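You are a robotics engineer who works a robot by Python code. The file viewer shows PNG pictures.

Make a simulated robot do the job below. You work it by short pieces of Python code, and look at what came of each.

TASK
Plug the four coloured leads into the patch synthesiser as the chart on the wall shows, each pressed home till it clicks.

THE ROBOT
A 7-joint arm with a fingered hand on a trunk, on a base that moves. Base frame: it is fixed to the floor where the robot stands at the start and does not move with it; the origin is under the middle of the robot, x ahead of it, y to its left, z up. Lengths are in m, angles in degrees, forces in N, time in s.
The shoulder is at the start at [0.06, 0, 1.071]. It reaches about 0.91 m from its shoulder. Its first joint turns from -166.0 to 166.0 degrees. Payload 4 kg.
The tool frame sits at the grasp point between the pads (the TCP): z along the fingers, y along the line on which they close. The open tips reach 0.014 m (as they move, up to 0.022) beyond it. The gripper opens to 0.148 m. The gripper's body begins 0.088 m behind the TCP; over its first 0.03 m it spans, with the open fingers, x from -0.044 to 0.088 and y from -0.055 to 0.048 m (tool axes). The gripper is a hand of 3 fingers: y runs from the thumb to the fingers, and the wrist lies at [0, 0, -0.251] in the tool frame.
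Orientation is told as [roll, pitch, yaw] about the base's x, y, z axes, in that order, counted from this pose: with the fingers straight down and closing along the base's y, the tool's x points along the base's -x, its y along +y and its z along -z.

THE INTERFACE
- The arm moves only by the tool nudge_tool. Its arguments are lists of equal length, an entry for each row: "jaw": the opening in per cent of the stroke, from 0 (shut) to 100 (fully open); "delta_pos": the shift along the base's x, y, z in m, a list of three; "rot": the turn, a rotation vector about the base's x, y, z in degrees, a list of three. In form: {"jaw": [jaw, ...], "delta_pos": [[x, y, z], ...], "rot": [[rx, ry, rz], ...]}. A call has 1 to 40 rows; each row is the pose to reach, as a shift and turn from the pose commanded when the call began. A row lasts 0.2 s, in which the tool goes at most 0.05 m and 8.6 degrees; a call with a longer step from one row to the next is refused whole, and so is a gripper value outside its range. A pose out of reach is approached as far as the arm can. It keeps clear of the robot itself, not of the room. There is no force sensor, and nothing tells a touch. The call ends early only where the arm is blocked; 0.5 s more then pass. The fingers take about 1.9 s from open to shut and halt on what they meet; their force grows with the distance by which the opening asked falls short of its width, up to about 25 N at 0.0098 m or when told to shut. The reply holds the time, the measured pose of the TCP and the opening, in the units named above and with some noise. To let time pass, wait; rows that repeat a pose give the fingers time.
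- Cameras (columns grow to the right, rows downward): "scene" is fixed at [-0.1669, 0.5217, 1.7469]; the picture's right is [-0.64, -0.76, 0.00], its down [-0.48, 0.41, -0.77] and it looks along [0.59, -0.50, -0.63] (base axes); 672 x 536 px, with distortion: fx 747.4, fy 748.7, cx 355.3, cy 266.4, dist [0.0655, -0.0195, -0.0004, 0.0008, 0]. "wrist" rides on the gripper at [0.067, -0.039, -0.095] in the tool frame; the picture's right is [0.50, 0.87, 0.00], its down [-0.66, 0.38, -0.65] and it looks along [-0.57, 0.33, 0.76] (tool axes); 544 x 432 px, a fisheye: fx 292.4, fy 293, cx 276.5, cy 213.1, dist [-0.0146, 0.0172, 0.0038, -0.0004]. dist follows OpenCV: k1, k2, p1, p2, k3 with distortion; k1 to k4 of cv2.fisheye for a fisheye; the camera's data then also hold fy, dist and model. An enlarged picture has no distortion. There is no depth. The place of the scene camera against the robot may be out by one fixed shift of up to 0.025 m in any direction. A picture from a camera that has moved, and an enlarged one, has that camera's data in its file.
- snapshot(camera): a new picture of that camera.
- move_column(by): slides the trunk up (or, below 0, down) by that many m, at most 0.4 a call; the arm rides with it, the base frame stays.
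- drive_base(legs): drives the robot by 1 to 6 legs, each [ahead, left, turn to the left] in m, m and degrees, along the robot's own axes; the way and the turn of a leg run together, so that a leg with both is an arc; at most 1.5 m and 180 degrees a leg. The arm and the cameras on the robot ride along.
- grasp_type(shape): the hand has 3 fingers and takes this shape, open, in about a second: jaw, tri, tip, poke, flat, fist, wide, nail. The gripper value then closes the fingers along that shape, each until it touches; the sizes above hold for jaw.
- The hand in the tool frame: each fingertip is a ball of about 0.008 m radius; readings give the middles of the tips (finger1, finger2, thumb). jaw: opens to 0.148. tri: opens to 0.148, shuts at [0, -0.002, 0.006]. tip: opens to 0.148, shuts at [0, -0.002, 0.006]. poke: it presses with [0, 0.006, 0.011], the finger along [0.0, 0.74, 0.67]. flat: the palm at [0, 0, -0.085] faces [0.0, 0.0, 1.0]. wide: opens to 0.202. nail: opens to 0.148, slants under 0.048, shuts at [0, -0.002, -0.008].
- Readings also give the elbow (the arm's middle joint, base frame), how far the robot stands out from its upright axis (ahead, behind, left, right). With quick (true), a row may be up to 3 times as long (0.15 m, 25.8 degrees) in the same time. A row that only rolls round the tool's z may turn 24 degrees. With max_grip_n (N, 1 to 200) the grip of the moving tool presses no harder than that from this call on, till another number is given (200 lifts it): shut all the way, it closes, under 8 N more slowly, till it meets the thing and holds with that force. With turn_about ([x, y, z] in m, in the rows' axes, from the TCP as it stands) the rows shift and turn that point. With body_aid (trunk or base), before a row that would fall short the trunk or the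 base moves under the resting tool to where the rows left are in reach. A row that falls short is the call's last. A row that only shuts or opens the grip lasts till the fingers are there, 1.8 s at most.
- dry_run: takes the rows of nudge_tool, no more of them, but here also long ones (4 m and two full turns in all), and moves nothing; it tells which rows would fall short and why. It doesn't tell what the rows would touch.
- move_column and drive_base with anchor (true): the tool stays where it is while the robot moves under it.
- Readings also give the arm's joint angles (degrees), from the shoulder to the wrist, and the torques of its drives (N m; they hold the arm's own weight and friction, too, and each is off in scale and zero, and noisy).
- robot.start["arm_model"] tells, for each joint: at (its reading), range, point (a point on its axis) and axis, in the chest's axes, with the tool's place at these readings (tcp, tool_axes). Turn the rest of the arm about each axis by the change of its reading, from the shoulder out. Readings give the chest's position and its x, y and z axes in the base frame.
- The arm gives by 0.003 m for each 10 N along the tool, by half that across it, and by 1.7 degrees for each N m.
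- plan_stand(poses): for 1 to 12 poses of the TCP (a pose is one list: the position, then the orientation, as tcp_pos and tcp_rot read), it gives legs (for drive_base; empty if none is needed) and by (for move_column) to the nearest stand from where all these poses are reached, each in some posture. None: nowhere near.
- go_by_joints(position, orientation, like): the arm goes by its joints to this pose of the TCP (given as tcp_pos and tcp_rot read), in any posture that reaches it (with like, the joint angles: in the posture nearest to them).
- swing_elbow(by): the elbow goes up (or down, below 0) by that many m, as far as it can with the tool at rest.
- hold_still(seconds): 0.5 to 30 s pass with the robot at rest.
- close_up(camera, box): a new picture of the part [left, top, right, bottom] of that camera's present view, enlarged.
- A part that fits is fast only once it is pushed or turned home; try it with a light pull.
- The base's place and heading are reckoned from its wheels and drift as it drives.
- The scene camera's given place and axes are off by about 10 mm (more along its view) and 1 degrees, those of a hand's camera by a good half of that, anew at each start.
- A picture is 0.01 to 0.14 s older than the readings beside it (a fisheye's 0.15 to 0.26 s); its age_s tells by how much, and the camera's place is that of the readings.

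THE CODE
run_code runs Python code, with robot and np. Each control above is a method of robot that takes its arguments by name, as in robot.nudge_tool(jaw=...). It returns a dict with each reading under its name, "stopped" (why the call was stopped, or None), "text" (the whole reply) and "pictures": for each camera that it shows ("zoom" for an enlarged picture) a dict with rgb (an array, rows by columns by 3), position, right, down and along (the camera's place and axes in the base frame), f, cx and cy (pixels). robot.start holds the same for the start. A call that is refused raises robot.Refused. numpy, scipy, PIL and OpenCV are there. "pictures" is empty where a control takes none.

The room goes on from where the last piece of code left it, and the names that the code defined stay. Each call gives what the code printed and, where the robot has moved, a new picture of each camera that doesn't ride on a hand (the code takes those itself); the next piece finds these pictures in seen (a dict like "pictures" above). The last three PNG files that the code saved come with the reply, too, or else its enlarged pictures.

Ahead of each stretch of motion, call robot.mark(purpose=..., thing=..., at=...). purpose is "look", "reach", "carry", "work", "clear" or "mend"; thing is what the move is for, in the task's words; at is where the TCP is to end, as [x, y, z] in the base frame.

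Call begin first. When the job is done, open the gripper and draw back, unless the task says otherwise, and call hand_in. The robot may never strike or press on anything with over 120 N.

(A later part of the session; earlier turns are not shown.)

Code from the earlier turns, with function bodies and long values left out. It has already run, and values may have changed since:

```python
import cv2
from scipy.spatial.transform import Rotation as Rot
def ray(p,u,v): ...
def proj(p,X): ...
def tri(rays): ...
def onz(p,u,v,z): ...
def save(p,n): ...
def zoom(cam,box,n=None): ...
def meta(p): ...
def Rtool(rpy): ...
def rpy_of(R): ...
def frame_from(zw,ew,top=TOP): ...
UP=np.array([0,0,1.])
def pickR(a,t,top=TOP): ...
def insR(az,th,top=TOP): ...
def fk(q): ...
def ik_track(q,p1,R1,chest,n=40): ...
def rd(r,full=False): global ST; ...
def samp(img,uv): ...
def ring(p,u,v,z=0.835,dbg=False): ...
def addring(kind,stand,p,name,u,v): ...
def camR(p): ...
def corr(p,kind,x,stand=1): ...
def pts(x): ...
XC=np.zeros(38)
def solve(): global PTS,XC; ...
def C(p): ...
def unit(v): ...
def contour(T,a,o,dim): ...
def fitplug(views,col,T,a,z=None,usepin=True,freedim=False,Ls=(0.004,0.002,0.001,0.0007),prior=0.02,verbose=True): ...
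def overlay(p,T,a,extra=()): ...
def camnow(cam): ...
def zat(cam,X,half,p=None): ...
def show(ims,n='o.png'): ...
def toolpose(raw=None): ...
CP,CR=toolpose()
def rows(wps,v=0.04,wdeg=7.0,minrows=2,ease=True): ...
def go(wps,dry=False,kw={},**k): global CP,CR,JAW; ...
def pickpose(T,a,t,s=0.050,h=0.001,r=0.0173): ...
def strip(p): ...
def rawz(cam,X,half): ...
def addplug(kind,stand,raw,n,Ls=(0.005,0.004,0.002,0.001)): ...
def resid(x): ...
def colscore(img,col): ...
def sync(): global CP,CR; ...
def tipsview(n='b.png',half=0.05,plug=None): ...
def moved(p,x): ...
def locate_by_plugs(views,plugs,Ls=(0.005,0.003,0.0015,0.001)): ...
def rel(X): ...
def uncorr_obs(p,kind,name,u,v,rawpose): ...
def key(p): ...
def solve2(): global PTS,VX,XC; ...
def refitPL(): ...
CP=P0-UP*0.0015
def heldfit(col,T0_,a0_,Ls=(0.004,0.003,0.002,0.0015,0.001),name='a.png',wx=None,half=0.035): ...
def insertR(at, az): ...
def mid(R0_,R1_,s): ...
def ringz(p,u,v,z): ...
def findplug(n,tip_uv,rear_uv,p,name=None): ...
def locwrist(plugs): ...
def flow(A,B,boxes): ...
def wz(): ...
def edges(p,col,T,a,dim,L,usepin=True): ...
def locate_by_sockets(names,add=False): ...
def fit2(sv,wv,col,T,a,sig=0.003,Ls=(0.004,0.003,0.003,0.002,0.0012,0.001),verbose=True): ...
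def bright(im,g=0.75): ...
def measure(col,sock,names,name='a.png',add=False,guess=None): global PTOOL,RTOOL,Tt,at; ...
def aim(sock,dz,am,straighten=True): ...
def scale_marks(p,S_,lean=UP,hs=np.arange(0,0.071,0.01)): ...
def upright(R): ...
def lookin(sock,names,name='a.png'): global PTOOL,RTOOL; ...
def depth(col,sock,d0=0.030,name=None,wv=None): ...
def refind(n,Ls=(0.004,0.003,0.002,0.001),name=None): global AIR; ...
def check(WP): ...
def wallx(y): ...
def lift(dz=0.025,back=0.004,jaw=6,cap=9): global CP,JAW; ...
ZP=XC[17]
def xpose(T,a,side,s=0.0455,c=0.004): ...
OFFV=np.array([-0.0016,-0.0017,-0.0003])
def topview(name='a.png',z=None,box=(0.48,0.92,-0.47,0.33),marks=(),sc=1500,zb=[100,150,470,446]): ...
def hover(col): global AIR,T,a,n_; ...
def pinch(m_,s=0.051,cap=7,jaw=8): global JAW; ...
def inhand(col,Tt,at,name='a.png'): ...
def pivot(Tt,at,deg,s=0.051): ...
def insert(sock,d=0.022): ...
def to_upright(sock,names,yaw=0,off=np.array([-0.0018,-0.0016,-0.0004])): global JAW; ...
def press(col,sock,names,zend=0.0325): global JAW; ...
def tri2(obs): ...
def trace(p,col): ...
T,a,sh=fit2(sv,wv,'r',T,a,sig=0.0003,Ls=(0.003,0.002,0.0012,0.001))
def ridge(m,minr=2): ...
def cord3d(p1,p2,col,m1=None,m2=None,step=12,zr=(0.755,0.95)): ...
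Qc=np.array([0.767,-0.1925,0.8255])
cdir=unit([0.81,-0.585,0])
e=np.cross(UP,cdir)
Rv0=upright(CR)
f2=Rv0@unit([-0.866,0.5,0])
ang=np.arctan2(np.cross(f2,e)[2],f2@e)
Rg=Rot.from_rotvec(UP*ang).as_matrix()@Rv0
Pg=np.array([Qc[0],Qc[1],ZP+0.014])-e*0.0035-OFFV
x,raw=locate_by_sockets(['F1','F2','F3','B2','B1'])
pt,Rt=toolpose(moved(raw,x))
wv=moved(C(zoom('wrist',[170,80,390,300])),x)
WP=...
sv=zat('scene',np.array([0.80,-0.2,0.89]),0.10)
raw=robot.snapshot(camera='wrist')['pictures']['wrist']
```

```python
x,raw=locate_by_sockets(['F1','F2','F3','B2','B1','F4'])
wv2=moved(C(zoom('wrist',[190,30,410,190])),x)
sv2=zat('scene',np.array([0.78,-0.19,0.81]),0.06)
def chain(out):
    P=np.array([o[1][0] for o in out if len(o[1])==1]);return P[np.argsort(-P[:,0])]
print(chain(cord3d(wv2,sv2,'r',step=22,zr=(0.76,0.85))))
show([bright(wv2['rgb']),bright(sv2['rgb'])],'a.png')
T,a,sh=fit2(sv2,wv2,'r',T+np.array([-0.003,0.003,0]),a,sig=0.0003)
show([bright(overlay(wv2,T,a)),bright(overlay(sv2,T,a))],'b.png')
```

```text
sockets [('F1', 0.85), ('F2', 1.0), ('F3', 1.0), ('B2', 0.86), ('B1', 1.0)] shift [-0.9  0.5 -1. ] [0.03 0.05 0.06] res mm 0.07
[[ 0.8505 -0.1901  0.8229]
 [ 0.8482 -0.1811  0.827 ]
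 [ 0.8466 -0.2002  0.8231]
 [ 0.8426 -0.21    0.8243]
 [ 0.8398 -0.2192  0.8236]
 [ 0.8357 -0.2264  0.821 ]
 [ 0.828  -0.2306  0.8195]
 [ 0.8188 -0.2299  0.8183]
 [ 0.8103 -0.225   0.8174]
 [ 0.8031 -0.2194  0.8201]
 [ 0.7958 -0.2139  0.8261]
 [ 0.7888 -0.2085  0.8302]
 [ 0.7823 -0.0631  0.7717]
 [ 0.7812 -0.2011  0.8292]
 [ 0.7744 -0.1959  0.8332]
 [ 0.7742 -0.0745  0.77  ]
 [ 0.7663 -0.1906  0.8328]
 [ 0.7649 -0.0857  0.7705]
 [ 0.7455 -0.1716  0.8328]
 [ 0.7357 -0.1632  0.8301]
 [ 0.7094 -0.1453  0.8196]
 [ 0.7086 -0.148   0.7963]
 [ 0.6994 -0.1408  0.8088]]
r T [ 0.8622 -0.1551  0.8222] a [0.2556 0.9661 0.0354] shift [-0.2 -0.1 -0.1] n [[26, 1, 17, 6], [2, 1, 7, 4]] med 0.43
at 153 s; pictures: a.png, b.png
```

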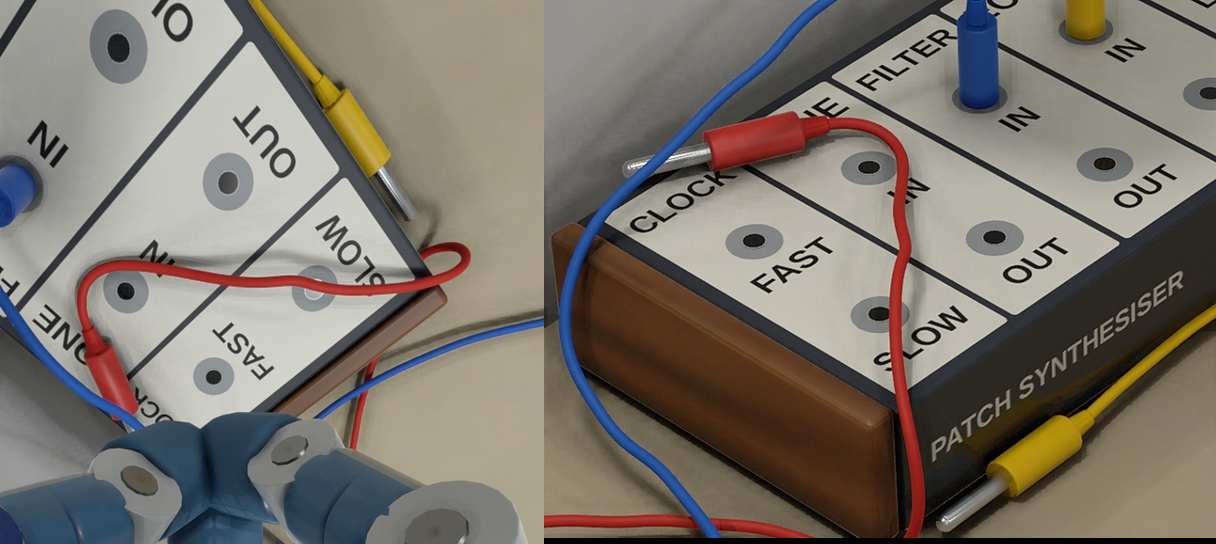

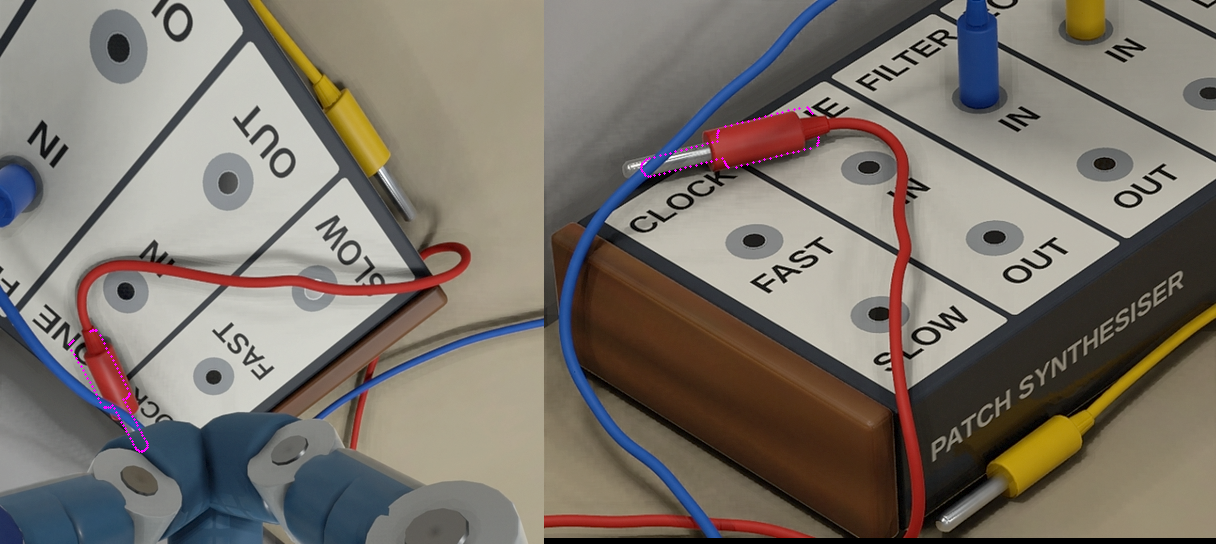

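```python
Qc=np.array([0.777,-0.198,0.8315])
Pg=np.array([Qc[0],Qc[1],ZP+0.0162])-e*0.0035-OFFV
WP=[(Pg+UP*0.035,CR,14,0.035),(Pg,CR,14,0.015)]
robot.mark(purpose='mend',thing='red lead (plug slipped onto the panel)',at=[float(k) for k in Pg])
go(WP)
r=rd(robot.nudge_tool(jaw=[1,1,1],delta_pos=[[0,0,0]]*3,rot=[[0,0,0]]*3,max_grip_n=8));JAW=1
wv=moved(C(zoom('wrist',[170,80,390,300])),x);sv=zat('scene',Qc+UP*0.005,0.04)
show([bright(wv['rgb']),bright(sv['rgb'])],'a.png')
```

```text
t 155.0 stop None tcp [0.7744, -0.1996, 0.8316] [0.4, -0.2, 24.7] w 0.02 q [28.8, 42.5, 15.7, 83.4, -12.2, 55.9, -124.9] tips [[0.015, 0.0088, 0.006], [-0.0163, 0.0088, 0.0067], [0.0003, -0.0178, 0.0067]]
rows 7 err mm [-1.  -1.2 -0.9] deg [0.36 0.02 0.58] tq [0.18, -16.6, 1.14, -5.41, 0.0, -0.08, 0.07] chest [0.2062, -0.0307, 1.0111]
t 156.7 stop None tcp [0.7743, -0.1996, 0.832] [0.3, -0.4, 24.8] w 0.0001 q [28.8, 42.5, 15.7, 83.4, -12.2, 55.8, -124.8] tips [[0.0046, 0.0025, 0.0071], [-0.0092, 0.0056, 0.0074], [0.0001, -0.0059, 0.0074]]
at 157 s; pictures: scene, a.png
```

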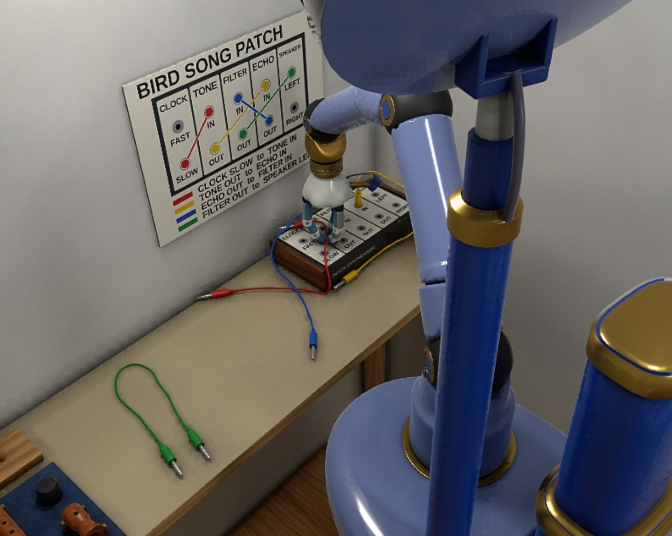

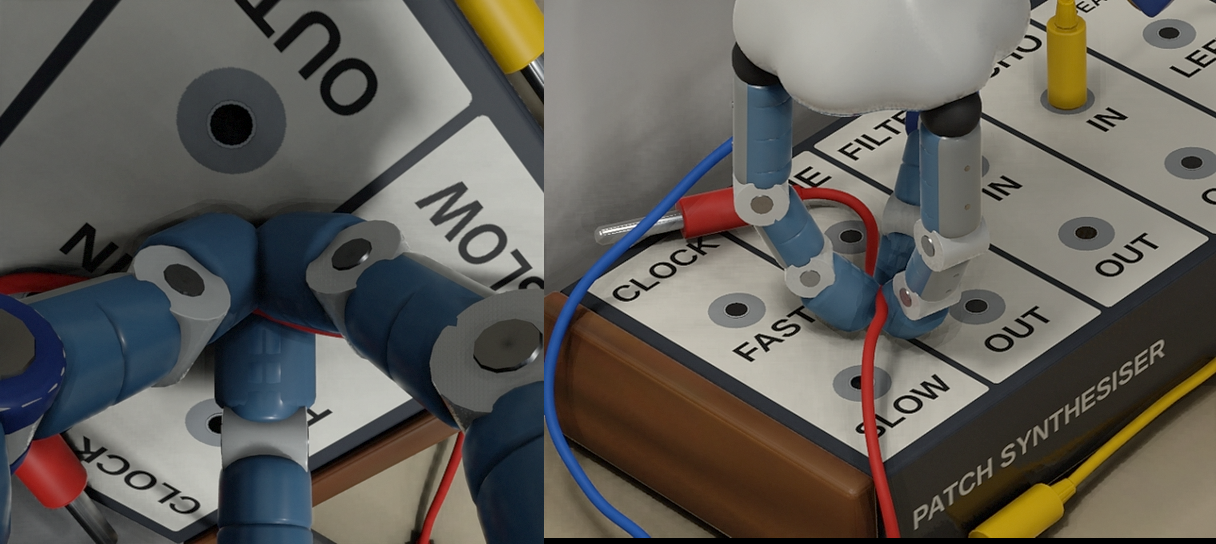

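```python
go([(np.array([0.757,-0.196,0.868]),CR,1,0.012)])
sv=zat('scene',np.array([0.79,-0.2,0.85]),0.06);wv=C(zoom('wrist',[130,40,430,340]))
show([bright(wv['rgb']),bright(sv['rgb'])],'a.png')
```

```text
t 157.9 stop None tcp [0.7558, -0.1967, 0.868] [0.3, -0.4, 24.8] w 0.0001 q [30.3, 36.6, 16.6, 87.3, -11.2, 57.7, -125.5] tips [[0.0046, 0.0025, 0.0071], [-0.0092, 0.0056, 0.0074], [0.0001, -0.0059, 0.0074]]
rows 4 err mm [-0.1 -1.1 -0. ] deg [ 0.39 -0.21  0.53] tq [-0.24, -14.9, 1.0, -6.04, 0.01, 0.07, 0.02] chest [0.2062, -0.0307, 1.011]
at 158 s; pictures: scene, a.png
```

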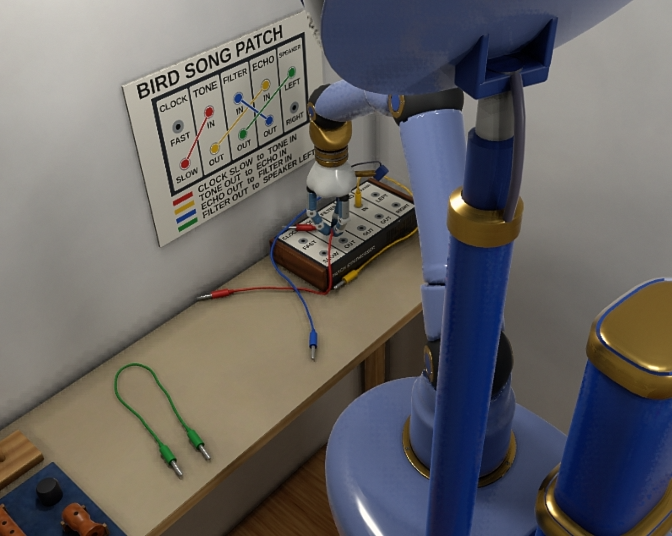

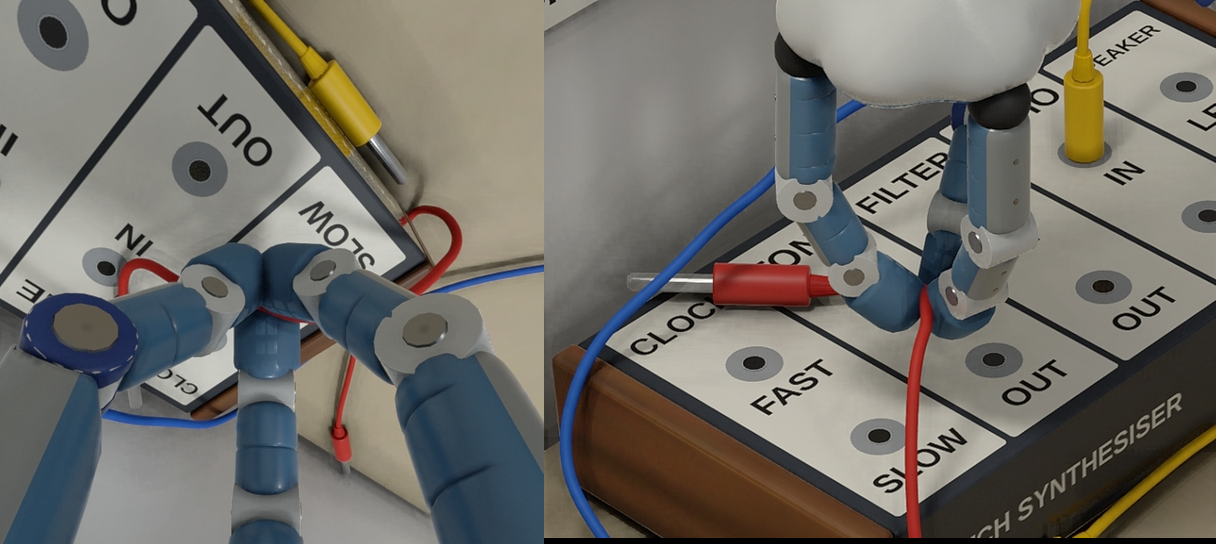

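```python
go([(np.array([0.756,-0.200,0.925]),CR,1,0.018),(np.array([0.780,-0.206,0.980]),CR,1,0.011)])
sv=zat('scene',np.array([0.80,-0.2,0.88]),0.08);raw=robot.snapshot(camera='wrist')['pictures']['wrist']
show([bright(raw['rgb']),bright(sv['rgb'])],'a.png')
```

```text
t 160.4 stop None tcp [0.7789, -0.207, 0.9803] [0.5, -0.2, 24.7] w 0.0001 q [29.6, 35.3, 17.8, 68.6, -10.0, 77.6, -127.5] tips [[0.0037, 0.0022, 0.0067], [-0.0085, 0.0081, 0.0078], [-0.0002, -0.0052, 0.0057]]
rows 10 err mm [ 0.4 -2.  -0.4] deg [ 0.38 -0.03  0.4 ] tq [0.31, -15.78, 0.95, -6.17, 0.01, -0.06, 0.04] chest [0.2062, -0.0308, 1.0111]
at 161 s; pictures: scene, a.png
```

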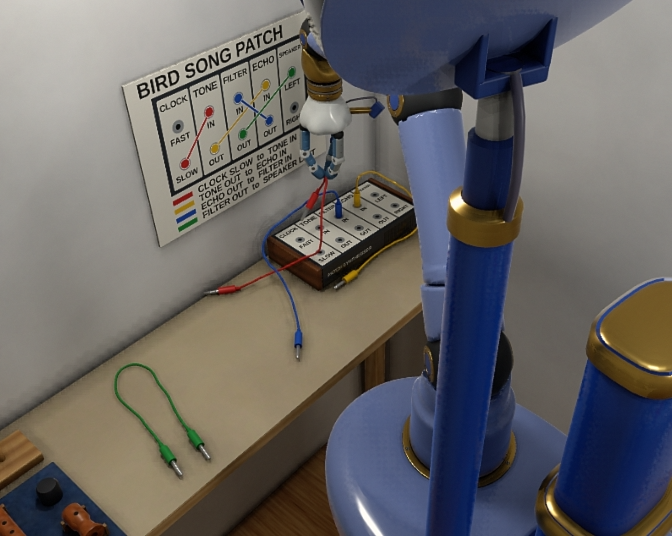

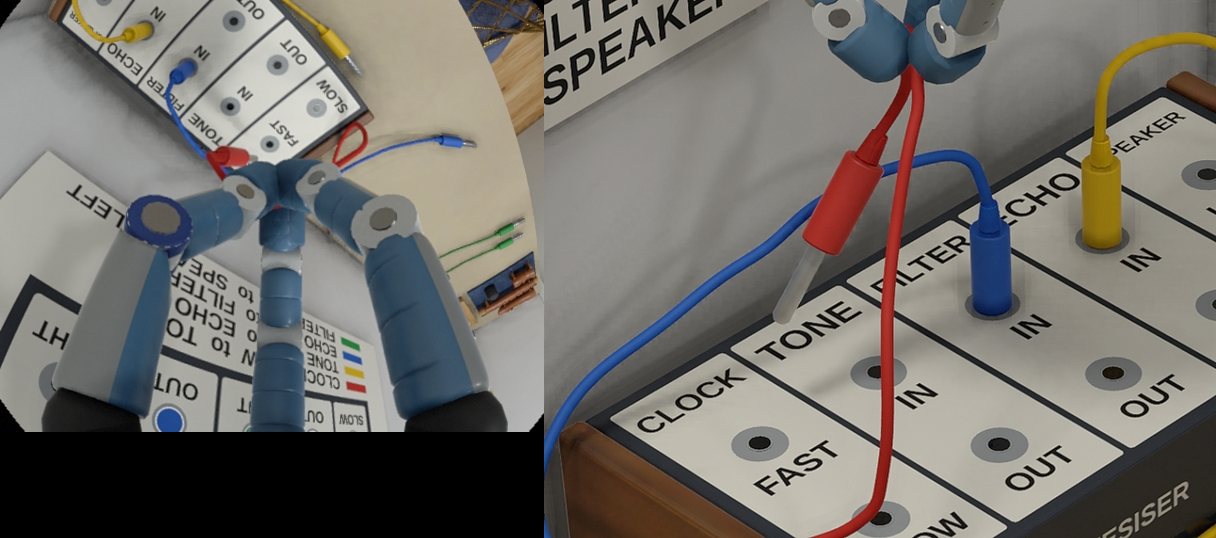

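```python
sv=zat('scene',np.array([0.74,-0.14,0.80]),0.05);wv=C(zoom('wrist',[290,70,410,190]))
show([bright(wv['rgb']),bright(sv['rgb'])],'a.png')
sv3=zat('scene',np.array([0.79,-0.27,0.82]),0.11)
im=bright(sv3['rgb']).copy()
for k in ['B1','B2','B3','B4','B5','F1','F2','F3','F4','F5']:
    u,v=proj(sv3,PTS[k])[0];cv2.drawMarker(im,(int(u),int(v)),(255,0,255),cv2.MARKER_CROSS,9,1)
show([im],'b.png')
topview('c.png',box=(0.55,0.92,-0.40,0.15),sc=2000)
```

```text
at 162 s; pictures: a.png, b.png, c.png
```

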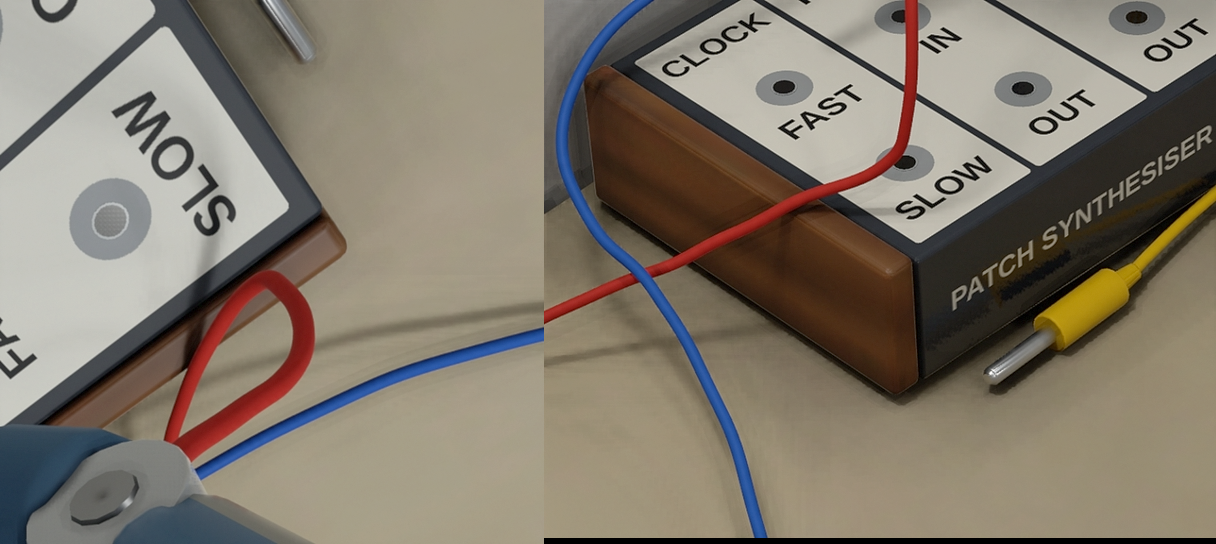

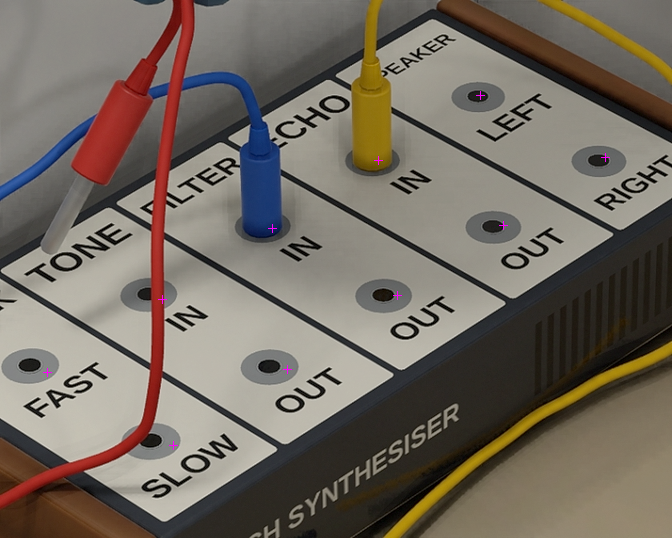

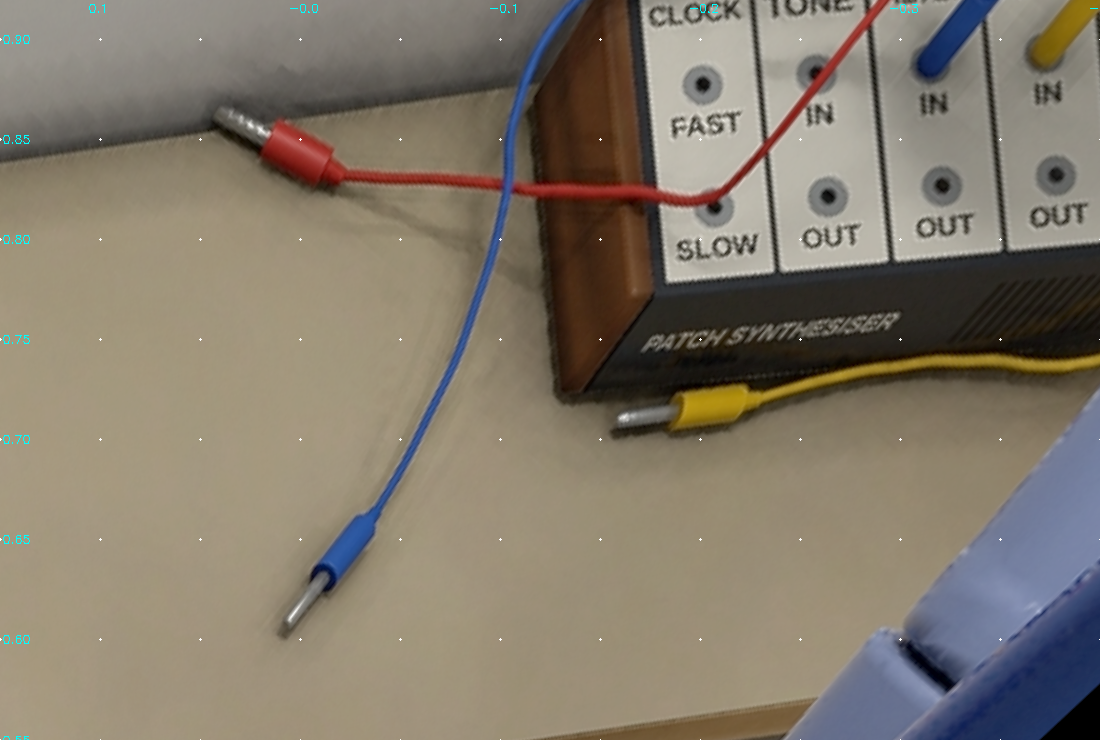

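```python
def resock(names,guess=lambda k:PTS[k]):
    got={}
    for n in names:
        G=guess(n);q=zat('scene',G,0.02);u,v=proj(q,G)[0];best=None
        s_=0.002*q['f']/np.linalg.norm(G-q['position'])
        for du,dv in [(0,0),(1,0),(-1,0),(0,1),(0,-1)]:
            uv,r_,ql=ring(q,u+du*s_,v+dv*s_,z=XC[17])
            if abs(r_-0.0095)<0.0005 and (best is None or ql>best[2]): best=(uv,r_,ql)
            if best and best[2]>0.9: break
        if best: got[n]=(onz(q,*best[0],PTS[n][2]),best[2])
        print(n,None if not best else (((got[n][0]-PTS[n])*1e3).round(2),round(best[2],2)))
    return got
def rigid(got):
    ks=[k for k in got if got[k][1]>0.7];A=np.array([PTS[k][:2] for k in ks]);B=np.array([got[k][0][:2] for k in ks]);ca,cb=A.mean(0),B.mean(0)
    th=np.arctan2(np.cross(A-ca,B-cb).sum(),((A-ca)*(B-cb)).sum());M=np.array([[np.cos(th),-np.sin(th)],[np.sin(th),np.cos(th)]])
    print('turn deg',np.degrees(th).round(2),'res mm',(((A-ca)@M.T+cb-B)*1e3).round(2).tolist())
    return lambda P:np.r_[M@(P[:2]-ca)+cb,P[2]]
g0={k:(onz(sv3,*uv,ZP),1) for k,uv in dict(B1=(30,366),F2=(270,366),F3=(383,295),F4=(493,227),F5=(599,161),B5=(478,96)).items()}
f0=rigid(g0)
got=resock(['B1','F2','F3','F4','F5','B5','B2','F1'],lambda k:f0(PTS[k]));f1=rigid(got)
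```

```text
turn deg -1.81 res mm [[0.21, -0.25], [-0.14, 0.26], [-0.23, -0.06], [0.1, -0.17], [0.23, -0.03], [-0.16, 0.25]]
B1 (array([7.1 , 2.16, 0.  ]), np.float64(0.97))
F2 (array([5.17, 3.72, 0.  ]), np.float64(0.99))
F3 (array([3.56, 3.58, 0.  ]), np.float64(1.0))
F4 (array([1.7 , 3.32, 0.  ]), np.float64(0.99))
F5 (array([-0.02,  3.15,  0.  ]), np.float64(1.0))
B5 (array([0.04, 1.42, 0.  ]), np.float64(0.99))
B2 (array([5.49, 1.92, 0.  ]), np.float64(0.88))
F1 (array([ 6.98,  3.94, -0.  ]), np.float64(0.83))
turn deg -1.86 res mm [[0.06, -0.07], [0.04, 0.05], [-0.1, 0.0], [0.01, 0.07], [-0.02, 0.05], [0.13, -0.1], [-0.08, -0.03], [-0.03, 0.03]]
at 162 s; pictures: 860_zoom.png, 862_zoom.png, 864_zoom.png
```

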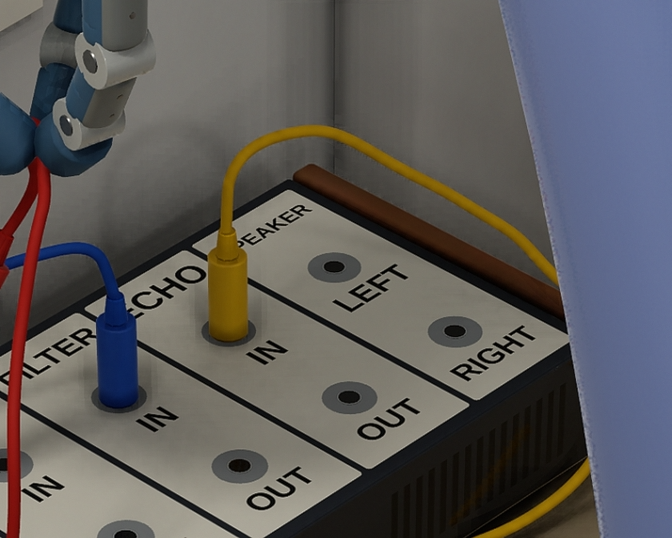

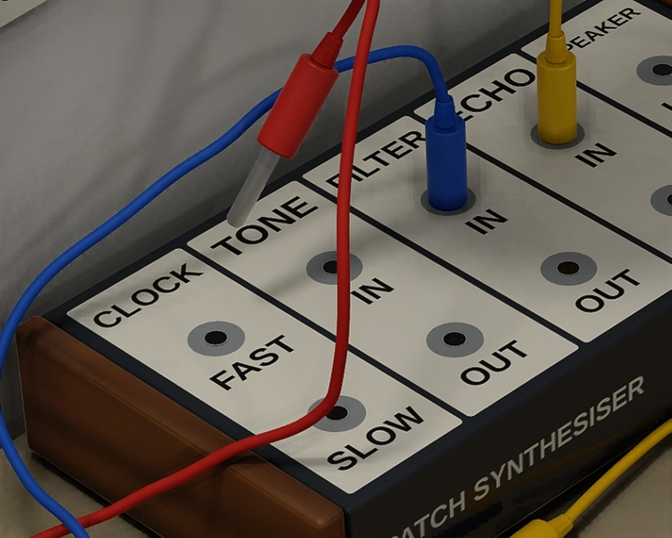

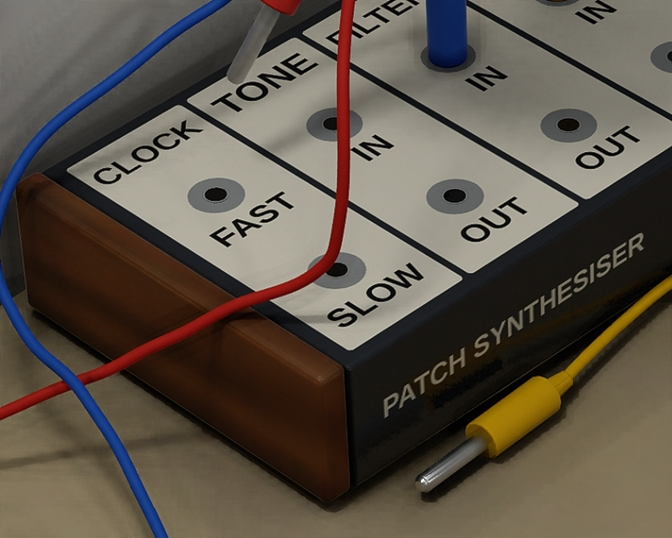

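```python
SOCK=['B1','B2','B3','B4','B5','F1','F2','F3','F4','F5']
for k in SOCK: PTS[k]=f1(PTS[k])
print({k:PTS[k].round(4) for k in SOCK})
x,raw=locate_by_sockets(['F2','F3','B2','B1','F4']);pt,Rt=toolpose(moved(raw,x));print(pt,pt-CP)
sv=zat('scene',np.array([0.80,-0.19,0.90]),0.04);wv=moved(C(zoom('wrist',[185,105,275,195])),x)
show([bright(wv['rgb']),bright(sv['rgb'])],'a.png')
```

```text
{'B1': array([ 0.8197, -0.162 ,  0.8162]), 'B2': array([ 0.8247, -0.2158,  0.8162]), 'B3': array([ 0.8297, -0.2695,  0.8162]), 'B4': array([ 0.8347, -0.3233,  0.8162]), 'B5': array([ 0.8397, -0.3771,  0.8162]), 'F1': array([ 0.7619, -0.1673,  0.8162]), 'F2': array([ 0.7669, -0.2211,  0.8162]), 'F3': array([ 0.7719, -0.2749,  0.8162]), 'F4': array([ 0.7769, -0.3287,  0.8162]), 'F5': array([ 0.7819, -0.3825,  0.8162])}
sockets [('F2', 1.0), ('F3', 1.0), ('B2', 1.0), ('B1', 1.0)] shift [-1.2  0.2  0.3] [0.07 0.1  0.13] res mm 0.03
[ 0.7789 -0.2076  0.98  ] [-0.0011 -0.0016 -0.    ]
at 162 s; pictures: a.png
```

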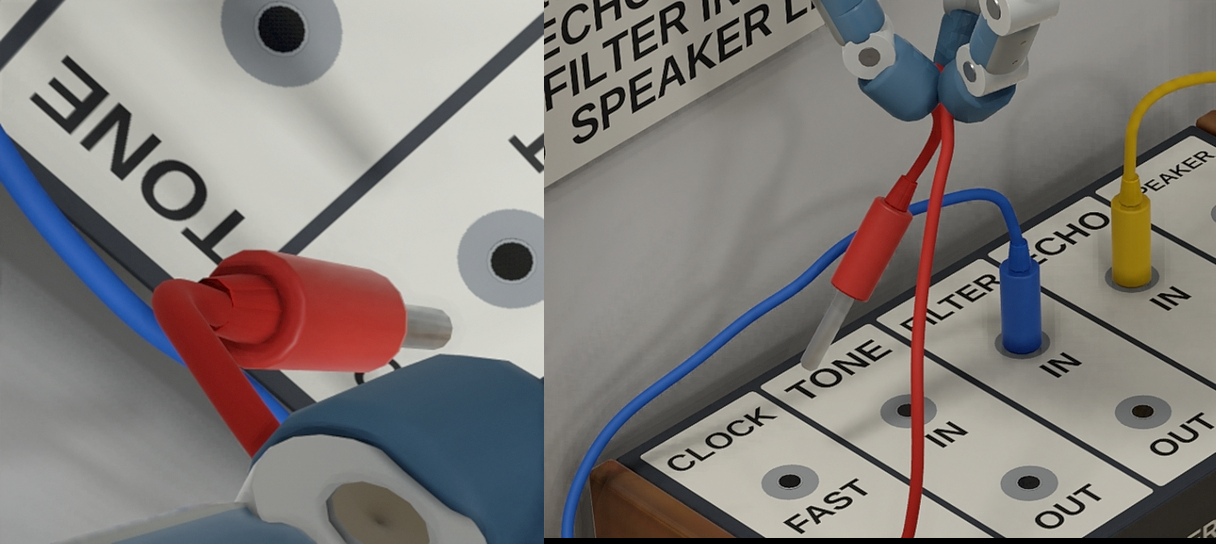

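```python
AIR=True
X1,e1=tri2([(wv,446,328),(sv,808-544,367)]);X2,e2=tri2([(wv,255,308),(sv,894-544,207)])
print(X1,e1,X2,e2,np.linalg.norm(X1-X2),unit(X1-X2))
T_,a_,sh=fit2(sv,wv,'r',X1,unit(X1-X2),sig=0.0003,Ls=(0.003,0.002,0.0012,0.001))
show([bright(overlay(wv,T_-sh,a_)),bright(overlay(sv,T_,a_))],'a.png')
print('lean',np.degrees(np.arccos(-a_[2])),'tip-tcp',T_-pt,'relief end-tcp',T_-a_*0.073-pt)
```

```text
[ 0.8221 -0.1746  0.8555] [np.float64(0.00033251184421156466), np.float64(0.00033251184421152107)] [ 0.8189 -0.2105  0.9041] [np.float64(0.00018969151768084182), np.float64(0.00018969151768074365)] 0.060514044467536235 [ 0.0529  0.5932 -0.8033]
r T [ 0.8237 -0.1745  0.8543] a [ 0.0628  0.5915 -0.8038] shift [0.3 0.1 0.2] n [[24, 20, 28, 10], [17, 12, 12, 10]] med 0.35
lean 36.50311518024671 tip-tcp [ 0.0448  0.0331 -0.1256] relief end-tcp [ 0.0403 -0.0101 -0.067 ]
at 162 s; pictures: a.png
```

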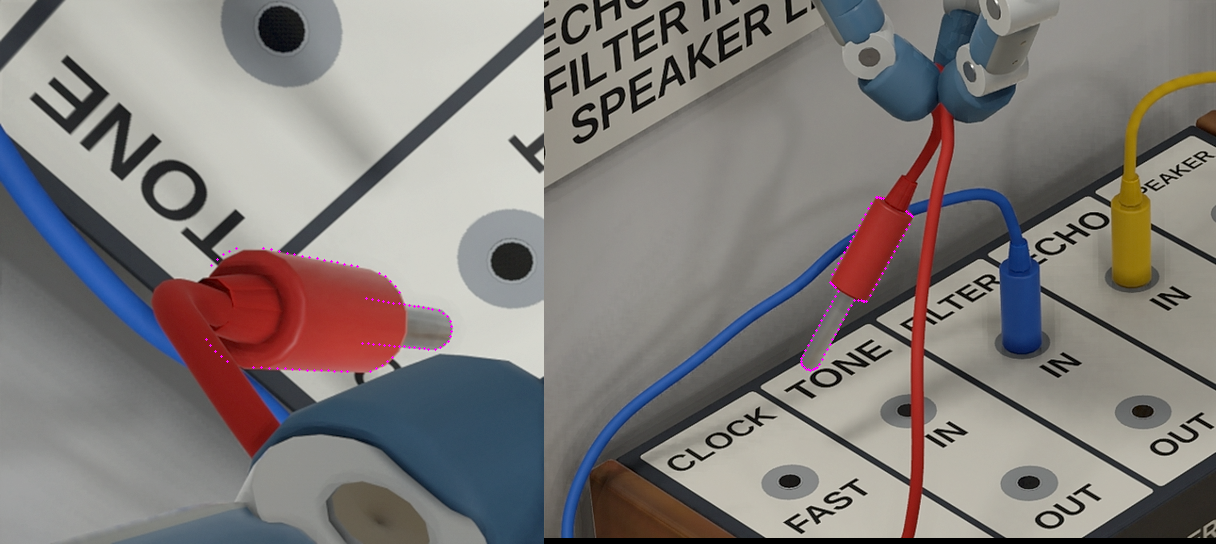

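```python
PTOOL,RTOOL=pt,Rt;Tt=Rt.T@(T_-pt);at=Rt.T@a_
P_,R_=aim('B2',0.016,a_)
print(P_,np.degrees(Rot.from_matrix(R_@CR.T).as_rotvec()))
WP=[((CP+P_)/2+UP*0.007,mid(CR,R_,0.5),1),(P_,R_,1)]
go(WP,v=0.012,wdeg=4,dry=True)
robot.mark(purpose='carry',thing='red lead plug to TONE IN',at=[float(k) for k in P_])
go(WP,v=0.012,wdeg=4)
x,raw=locate_by_sockets(['F2','F3','B2','B1','F1']);pt,Rt=toolpose(moved(raw,x));print(pt,pt-CP)
sv=zat('scene',PTS['B2']+UP*0.05,0.04);wv=moved(C(zoom('wrist',[185,95,285,195])),x)
show([bright(overlay(wv,pt+Rt@Tt,Rt@at)),bright(overlay(sv,pt+Rt@Tt,Rt@at))],'a.png')
```

```text
[ 0.7897 -0.1656  0.9556] [-36.2992   3.8534   0.    ]
10 every row is in reach
fingertips at the last pose, as now bent (base frame): [[0.784, -0.169, 0.95], [0.793, -0.162, 0.943], [0.79, -0.173, 0.954]]
t 164.3 stop None tcp [0.7887, -0.1659, 0.9572] [-32.1, 17.4, 19.4] w 0.0001 q [2.9, 36.6, 6.6, 78.1, -41.0, 76.2, -97.9] tips [[0.0037, 0.0022, 0.0067], [-0.0085, 0.0081, 0.0078], [-0.0002, -0.0052, 0.0057]]
rows 10 err mm [-0.9 -0.4  0.2] deg [0.43 0.21 0.22] tq [-0.08, -15.4, 0.07, -6.2, -0.58, 0.37, 0.01] chest [0.2061, -0.0307, 1.0111]
sockets [('F2', 1.0), ('F3', 1.0), ('B2', 0.68), ('F1', 0.74)] shift [-1.2 -0.5 -0.1] [-0.05  0.12 -0.02] res mm 0.03
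[ 0.7873 -0.1669  0.9561] [-0.0024 -0.0013  0.0005]
at 165 s; pictures: scene, a.png
```

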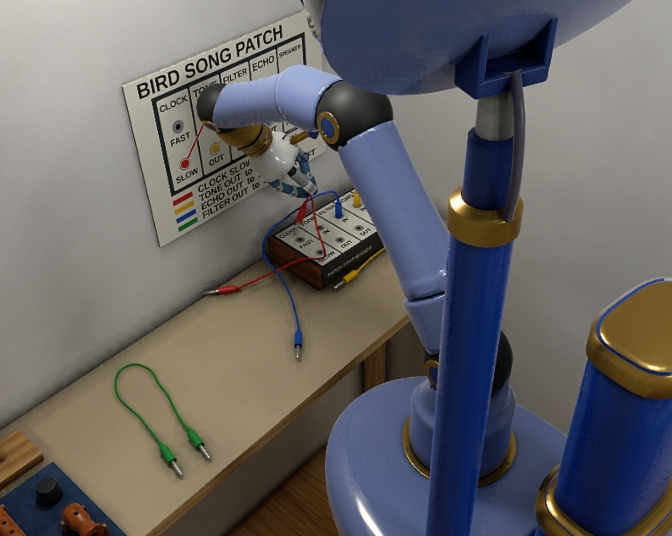

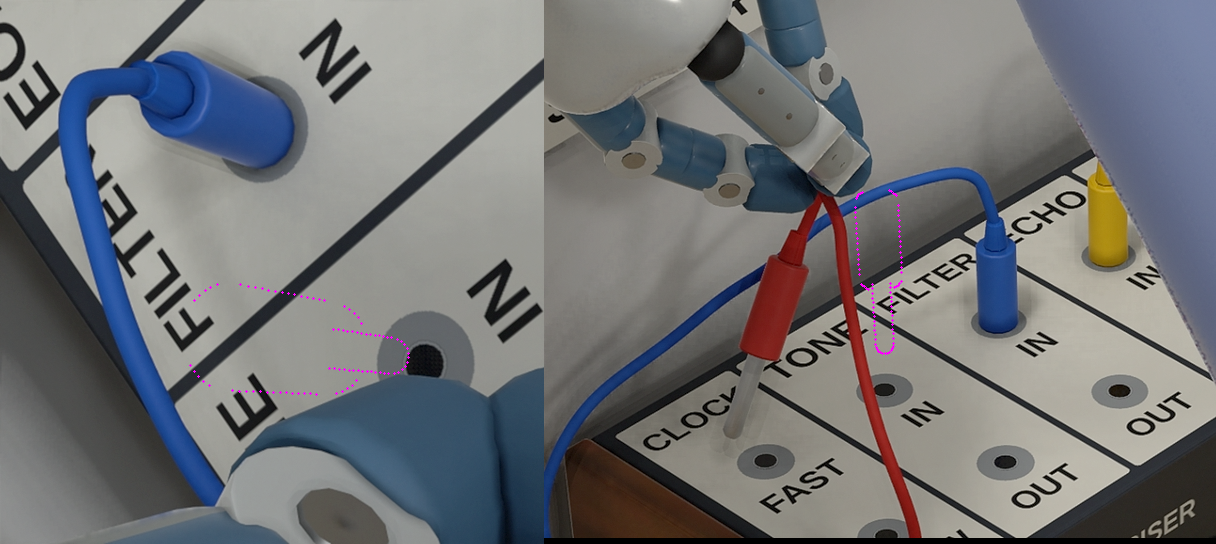

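```python
sv=zat('scene',np.array([0.82,-0.17,0.865]),0.03);wv=moved(C(zoom('wrist',[160,120,340,300])),x)
show([bright(wv['rgb']),bright(sv['rgb'])],'a.png')
```

```text
at 165 s; pictures: a.png
```

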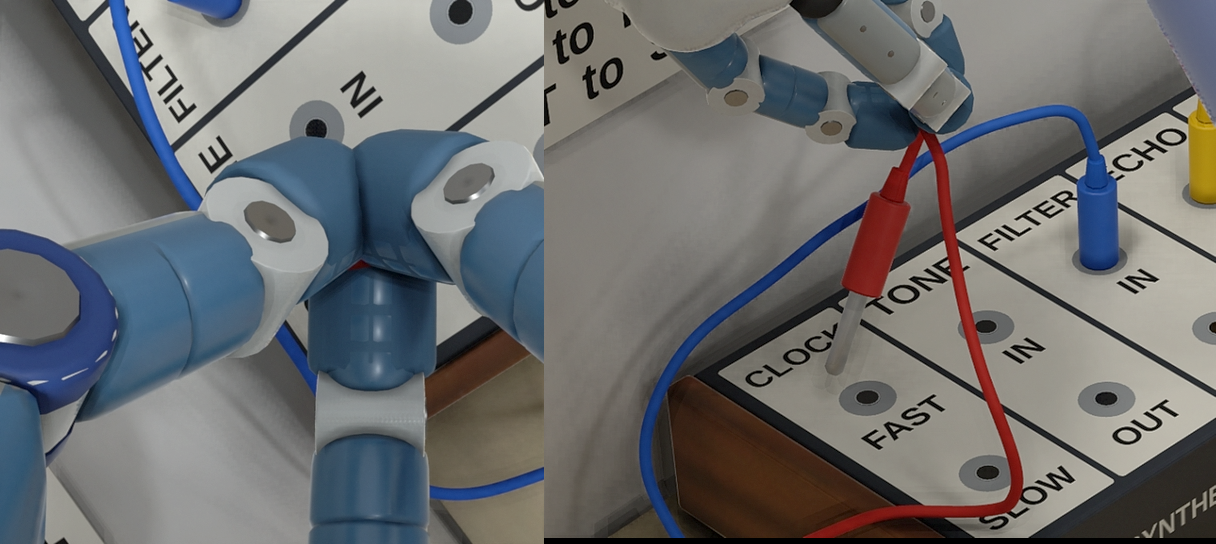

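```python
acc=[zat('scene',np.array([0.82,-0.17,0.85]),0.02) for _ in range(4)];sv=acc[0]|{'rgb':np.mean([q['rgb'] for q in acc],0).astype(np.uint8)}
im=sv['rgb'].astype(float);big=np.clip((im-60)*2.2,0,255).astype(np.uint8)
sv1=zat('scene',np.array([0.82,-0.17,0.865]),0.03)
o,d1=ray(sv1,833-544,374);_,d2=ray(sv1,891-544,202)
for z in np.arange(0.817,0.842,0.004):
    X=o+d1*(z-o[2])/d1[2];w_=X-o;b=w_@d2;t_=b-np.sqrt(b*b-w_@w_+0.061**2);Y=o+d2*t_;aa=unit(X-Y)
    print(X.round(4),aa.round(3),'lean %.1f'%np.degrees(np.arccos(-aa[2])),'relief-tcp',(X-aa*0.073-pt).round(4),np.linalg.norm(X-aa*0.073-pt).round(4))
show([big,bright(sv['rgb'])],'a.png')
```

```text
[ 0.8369 -0.1606  0.817 ] [-0.123  0.551 -0.825] lean 34.4 relief-tcp [ 0.0586 -0.0339 -0.0789] 0.1039
[ 0.8325 -0.1576  0.821 ] [-0.102  0.534 -0.839] lean 33.0 relief-tcp [ 0.0527 -0.0297 -0.0739] 0.0955
[ 0.8281 -0.1547  0.825 ] [-0.085  0.52  -0.85 ] lean 31.8 relief-tcp [ 0.047  -0.0258 -0.0691] 0.0875
[ 0.8238 -0.1517  0.829 ] [-0.069  0.507 -0.859] lean 30.8 relief-tcp [ 0.0415 -0.0219 -0.0644] 0.0797
[ 0.8194 -0.1488  0.833 ] [-0.055  0.495 -0.867] lean 29.9 relief-tcp [ 0.0361 -0.0181 -0.0599] 0.0722
[ 0.815  -0.1459  0.837 ] [-0.042  0.484 -0.874] lean 29.1 relief-tcp [ 0.0307 -0.0143 -0.0553] 0.0649
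[ 0.8106 -0.1429  0.841 ] [-0.03   0.474 -0.88 ] lean 28.3 relief-tcp [ 0.0255 -0.0106 -0.0509] 0.0579
at 165 s; pictures: a.png
```

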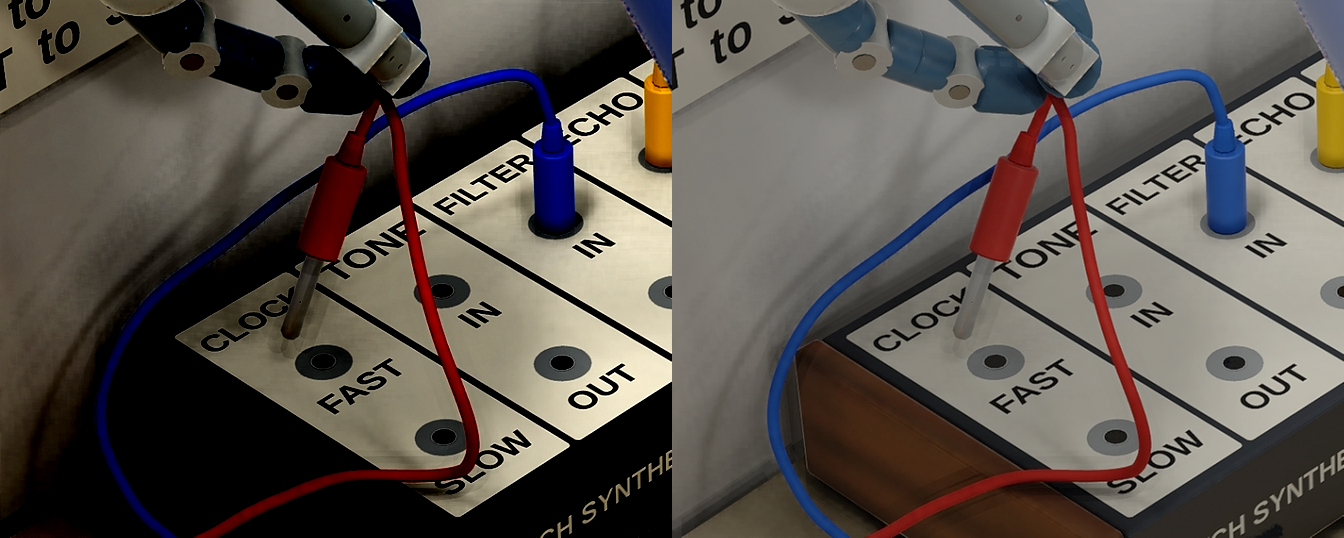

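```python
Rz=Rot.from_euler('z',-28,degrees=True).as_matrix()
Rd=Rz@Rg;cam=Rd@np.array([0.067,-0.039,0]);cam=unit(cam)
Rd=Rot.from_rotvec(np.cross(UP,cam)*np.radians(12)).as_matrix()@Rd
off=Rz@np.array([0.045,0.035,-0.1255])
Pd=PTS['B2']+UP*0.013-off-OFFV;print(Pd,-Rd[:,2])
WP=[((CP+Pd)/2+UP*0.003,mid(CR,Rd,0.5),1),(Pd,Rd,1)]
go(WP,v=0.012,wdeg=5,dry=True)
robot.mark(purpose='carry',thing='red lead plug to TONE IN',at=[float(k) for k in Pd])
go(WP,v=0.012,wdeg=5)
x,raw=locate_by_sockets(['F2','F3','B2','B1','F1']);pt,Rt=toolpose(moved(raw,x));print(pt,pt-CP)
sv=zat('scene',PTS['B2']+UP*0.04,0.03);wv=moved(rawz('wrist',PTS['B2']+UP*0.04,0.04) and C(rawz('wrist',PTS['B2']+UP*0.04,0.04)),x)
show([bright(wv['rgb']),bright(sv['rgb'])],'a.png')
```

```text
[ 0.7702 -0.2238  0.955 ] [-0.1863 -0.0923  0.9781]
11 every row is in reach
fingertips at the last pose, as now bent (base frame): [[0.767, -0.22, 0.948], [0.78, -0.216, 0.95], [0.77, -0.228, 0.949]]
t 167.2 stop None tcp [0.7686, -0.2243, 0.9555] [6.5, -10.5, -3.7] w 0.0001 q [36.8, 29.3, 16.1, 83.9, 2.1, 60.1, -111.0] tips [[0.0036, 0.0023, 0.0073], [-0.0077, 0.0082, 0.0084], [-0.0002, -0.0052, 0.0057]]
rows 11 err mm [-2.6 -0.8 -0.4] deg [ 0.37 -0.11  0.71] tq [0.48, -14.67, 1.19, -6.19, 0.23, -0.19, 0.0] chest [0.2061, -0.0308, 1.0111]
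sockets [('F2', 1.0), ('F3', 1.0), ('B2', 0.81), ('B1', 1.0), ('F1', 1.0)] shift [ 0.2  0.3 -0.3] [-0.07 -0.05  0.06] res mm 0.04
[ 0.7678 -0.2242  0.9544] [-0.0023 -0.0004 -0.0007]
at 168 s; pictures: scene, a.png
```

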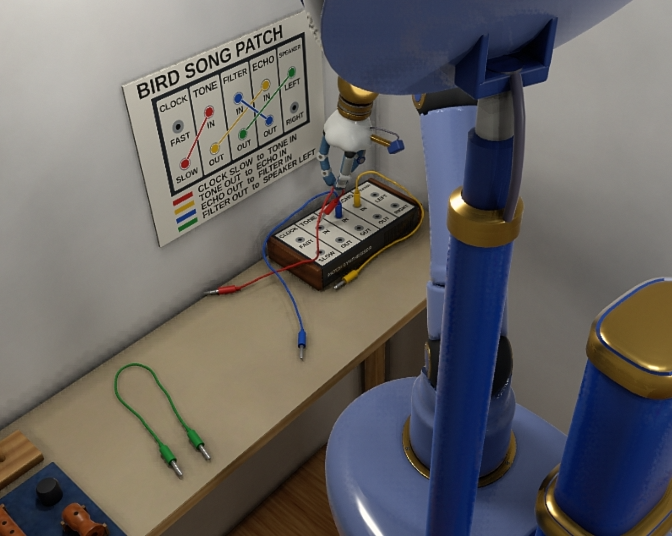

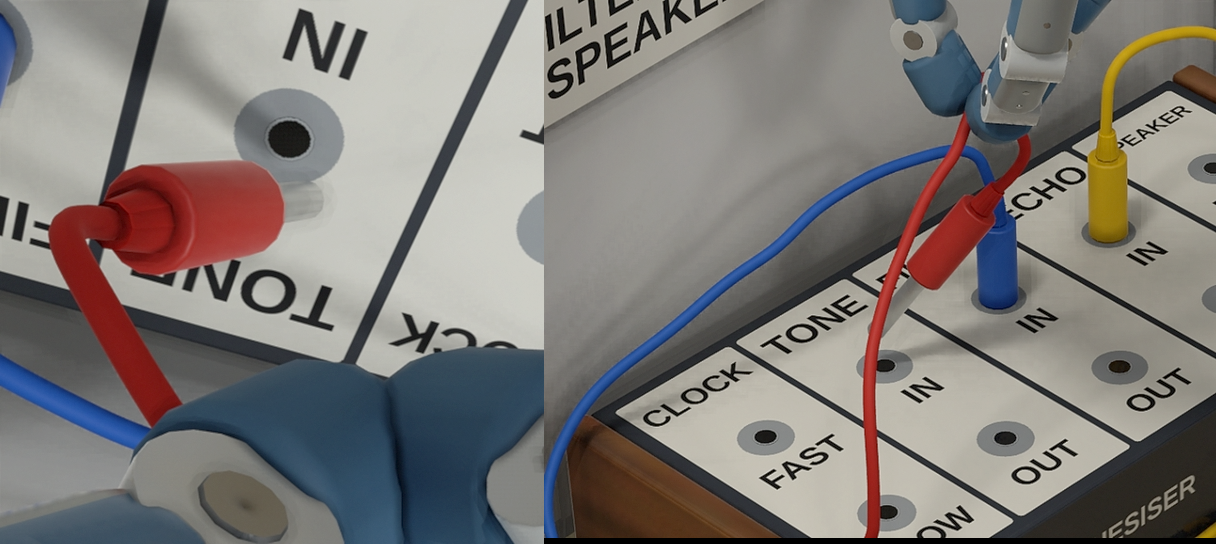

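```python
X1,e1=tri2([(wv,318,202),(sv,872-544,330)]);X2,e2=tri2([(wv,140,215),(sv,977-544,210)])
print(X1,e1,X2,e2,np.linalg.norm(X1-X2),unit(X1-X2))
def dangle(T_,a_,name='a.png',Ls=(0.003,0.002,0.0012,0.001),sock='B2',names=('F2','F3','B2','B1','F1')):
    global pt,Rt,sv,wv
    x,raw=locate_by_sockets(list(names));pt,Rt=toolpose(moved(raw,x))
    sv=zat('scene',T_-a_*0.03,0.03);wv=moved(C(rawz('wrist',T_-a_*0.03,0.035)),x)
    T_,a_,sh=fit2(sv,wv,'r',T_,a_,sig=0.0003,Ls=Ls)
    show([bright(overlay(wv,T_-sh,a_,[PTS[sock]])),bright(overlay(sv,T_,a_,[PTS[sock]]))],name)
    print('lean',np.degrees(np.arccos(-a_[2])).round(1),'tip-sock',((T_-PTS[sock])*1e3).round(1),'relief end-tcp',(T_-a_*0.073-pt).round(4),'tcp',pt.round(4),'true-cmd',(pt-CP).round(4))
    return T_,a_
T_,a_=dangle(X1,unit(X1-X2))
```

```text
[ 0.8228 -0.2106  0.8344] [np.float64(0.0004567018174110432), np.float64(0.0004567018174108126)] [ 0.8044 -0.2424  0.878 ] [np.float64(0.00042012169244421966), np.float64(0.00042012169244434326)] 0.05704848095780713 [ 0.3228  0.5588 -0.7639]
sockets [('F2', 1.0), ('F3', 1.0), ('B2', 0.81), ('B1', 1.0), ('F1', 1.0)] shift [ 0.1  0.4 -0.3] [-0.07 -0.05  0.06] res mm 0.04
r T [ 0.8247 -0.2112  0.8312] a [ 0.3561  0.4947 -0.7928] shift [0.2 0.  0.3] n [[23, 13, 18, 0], [17, 15, 12, 11]] med 0.33
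lean 37.6 tip-sock [-0.   4.6 15. ] relief end-tcp [ 0.0309 -0.0231 -0.0653] tcp [ 0.7678 -0.2242  0.9544] true-cmd [-0.0023 -0.0004 -0.0007]
at 168 s; pictures: a.png
```

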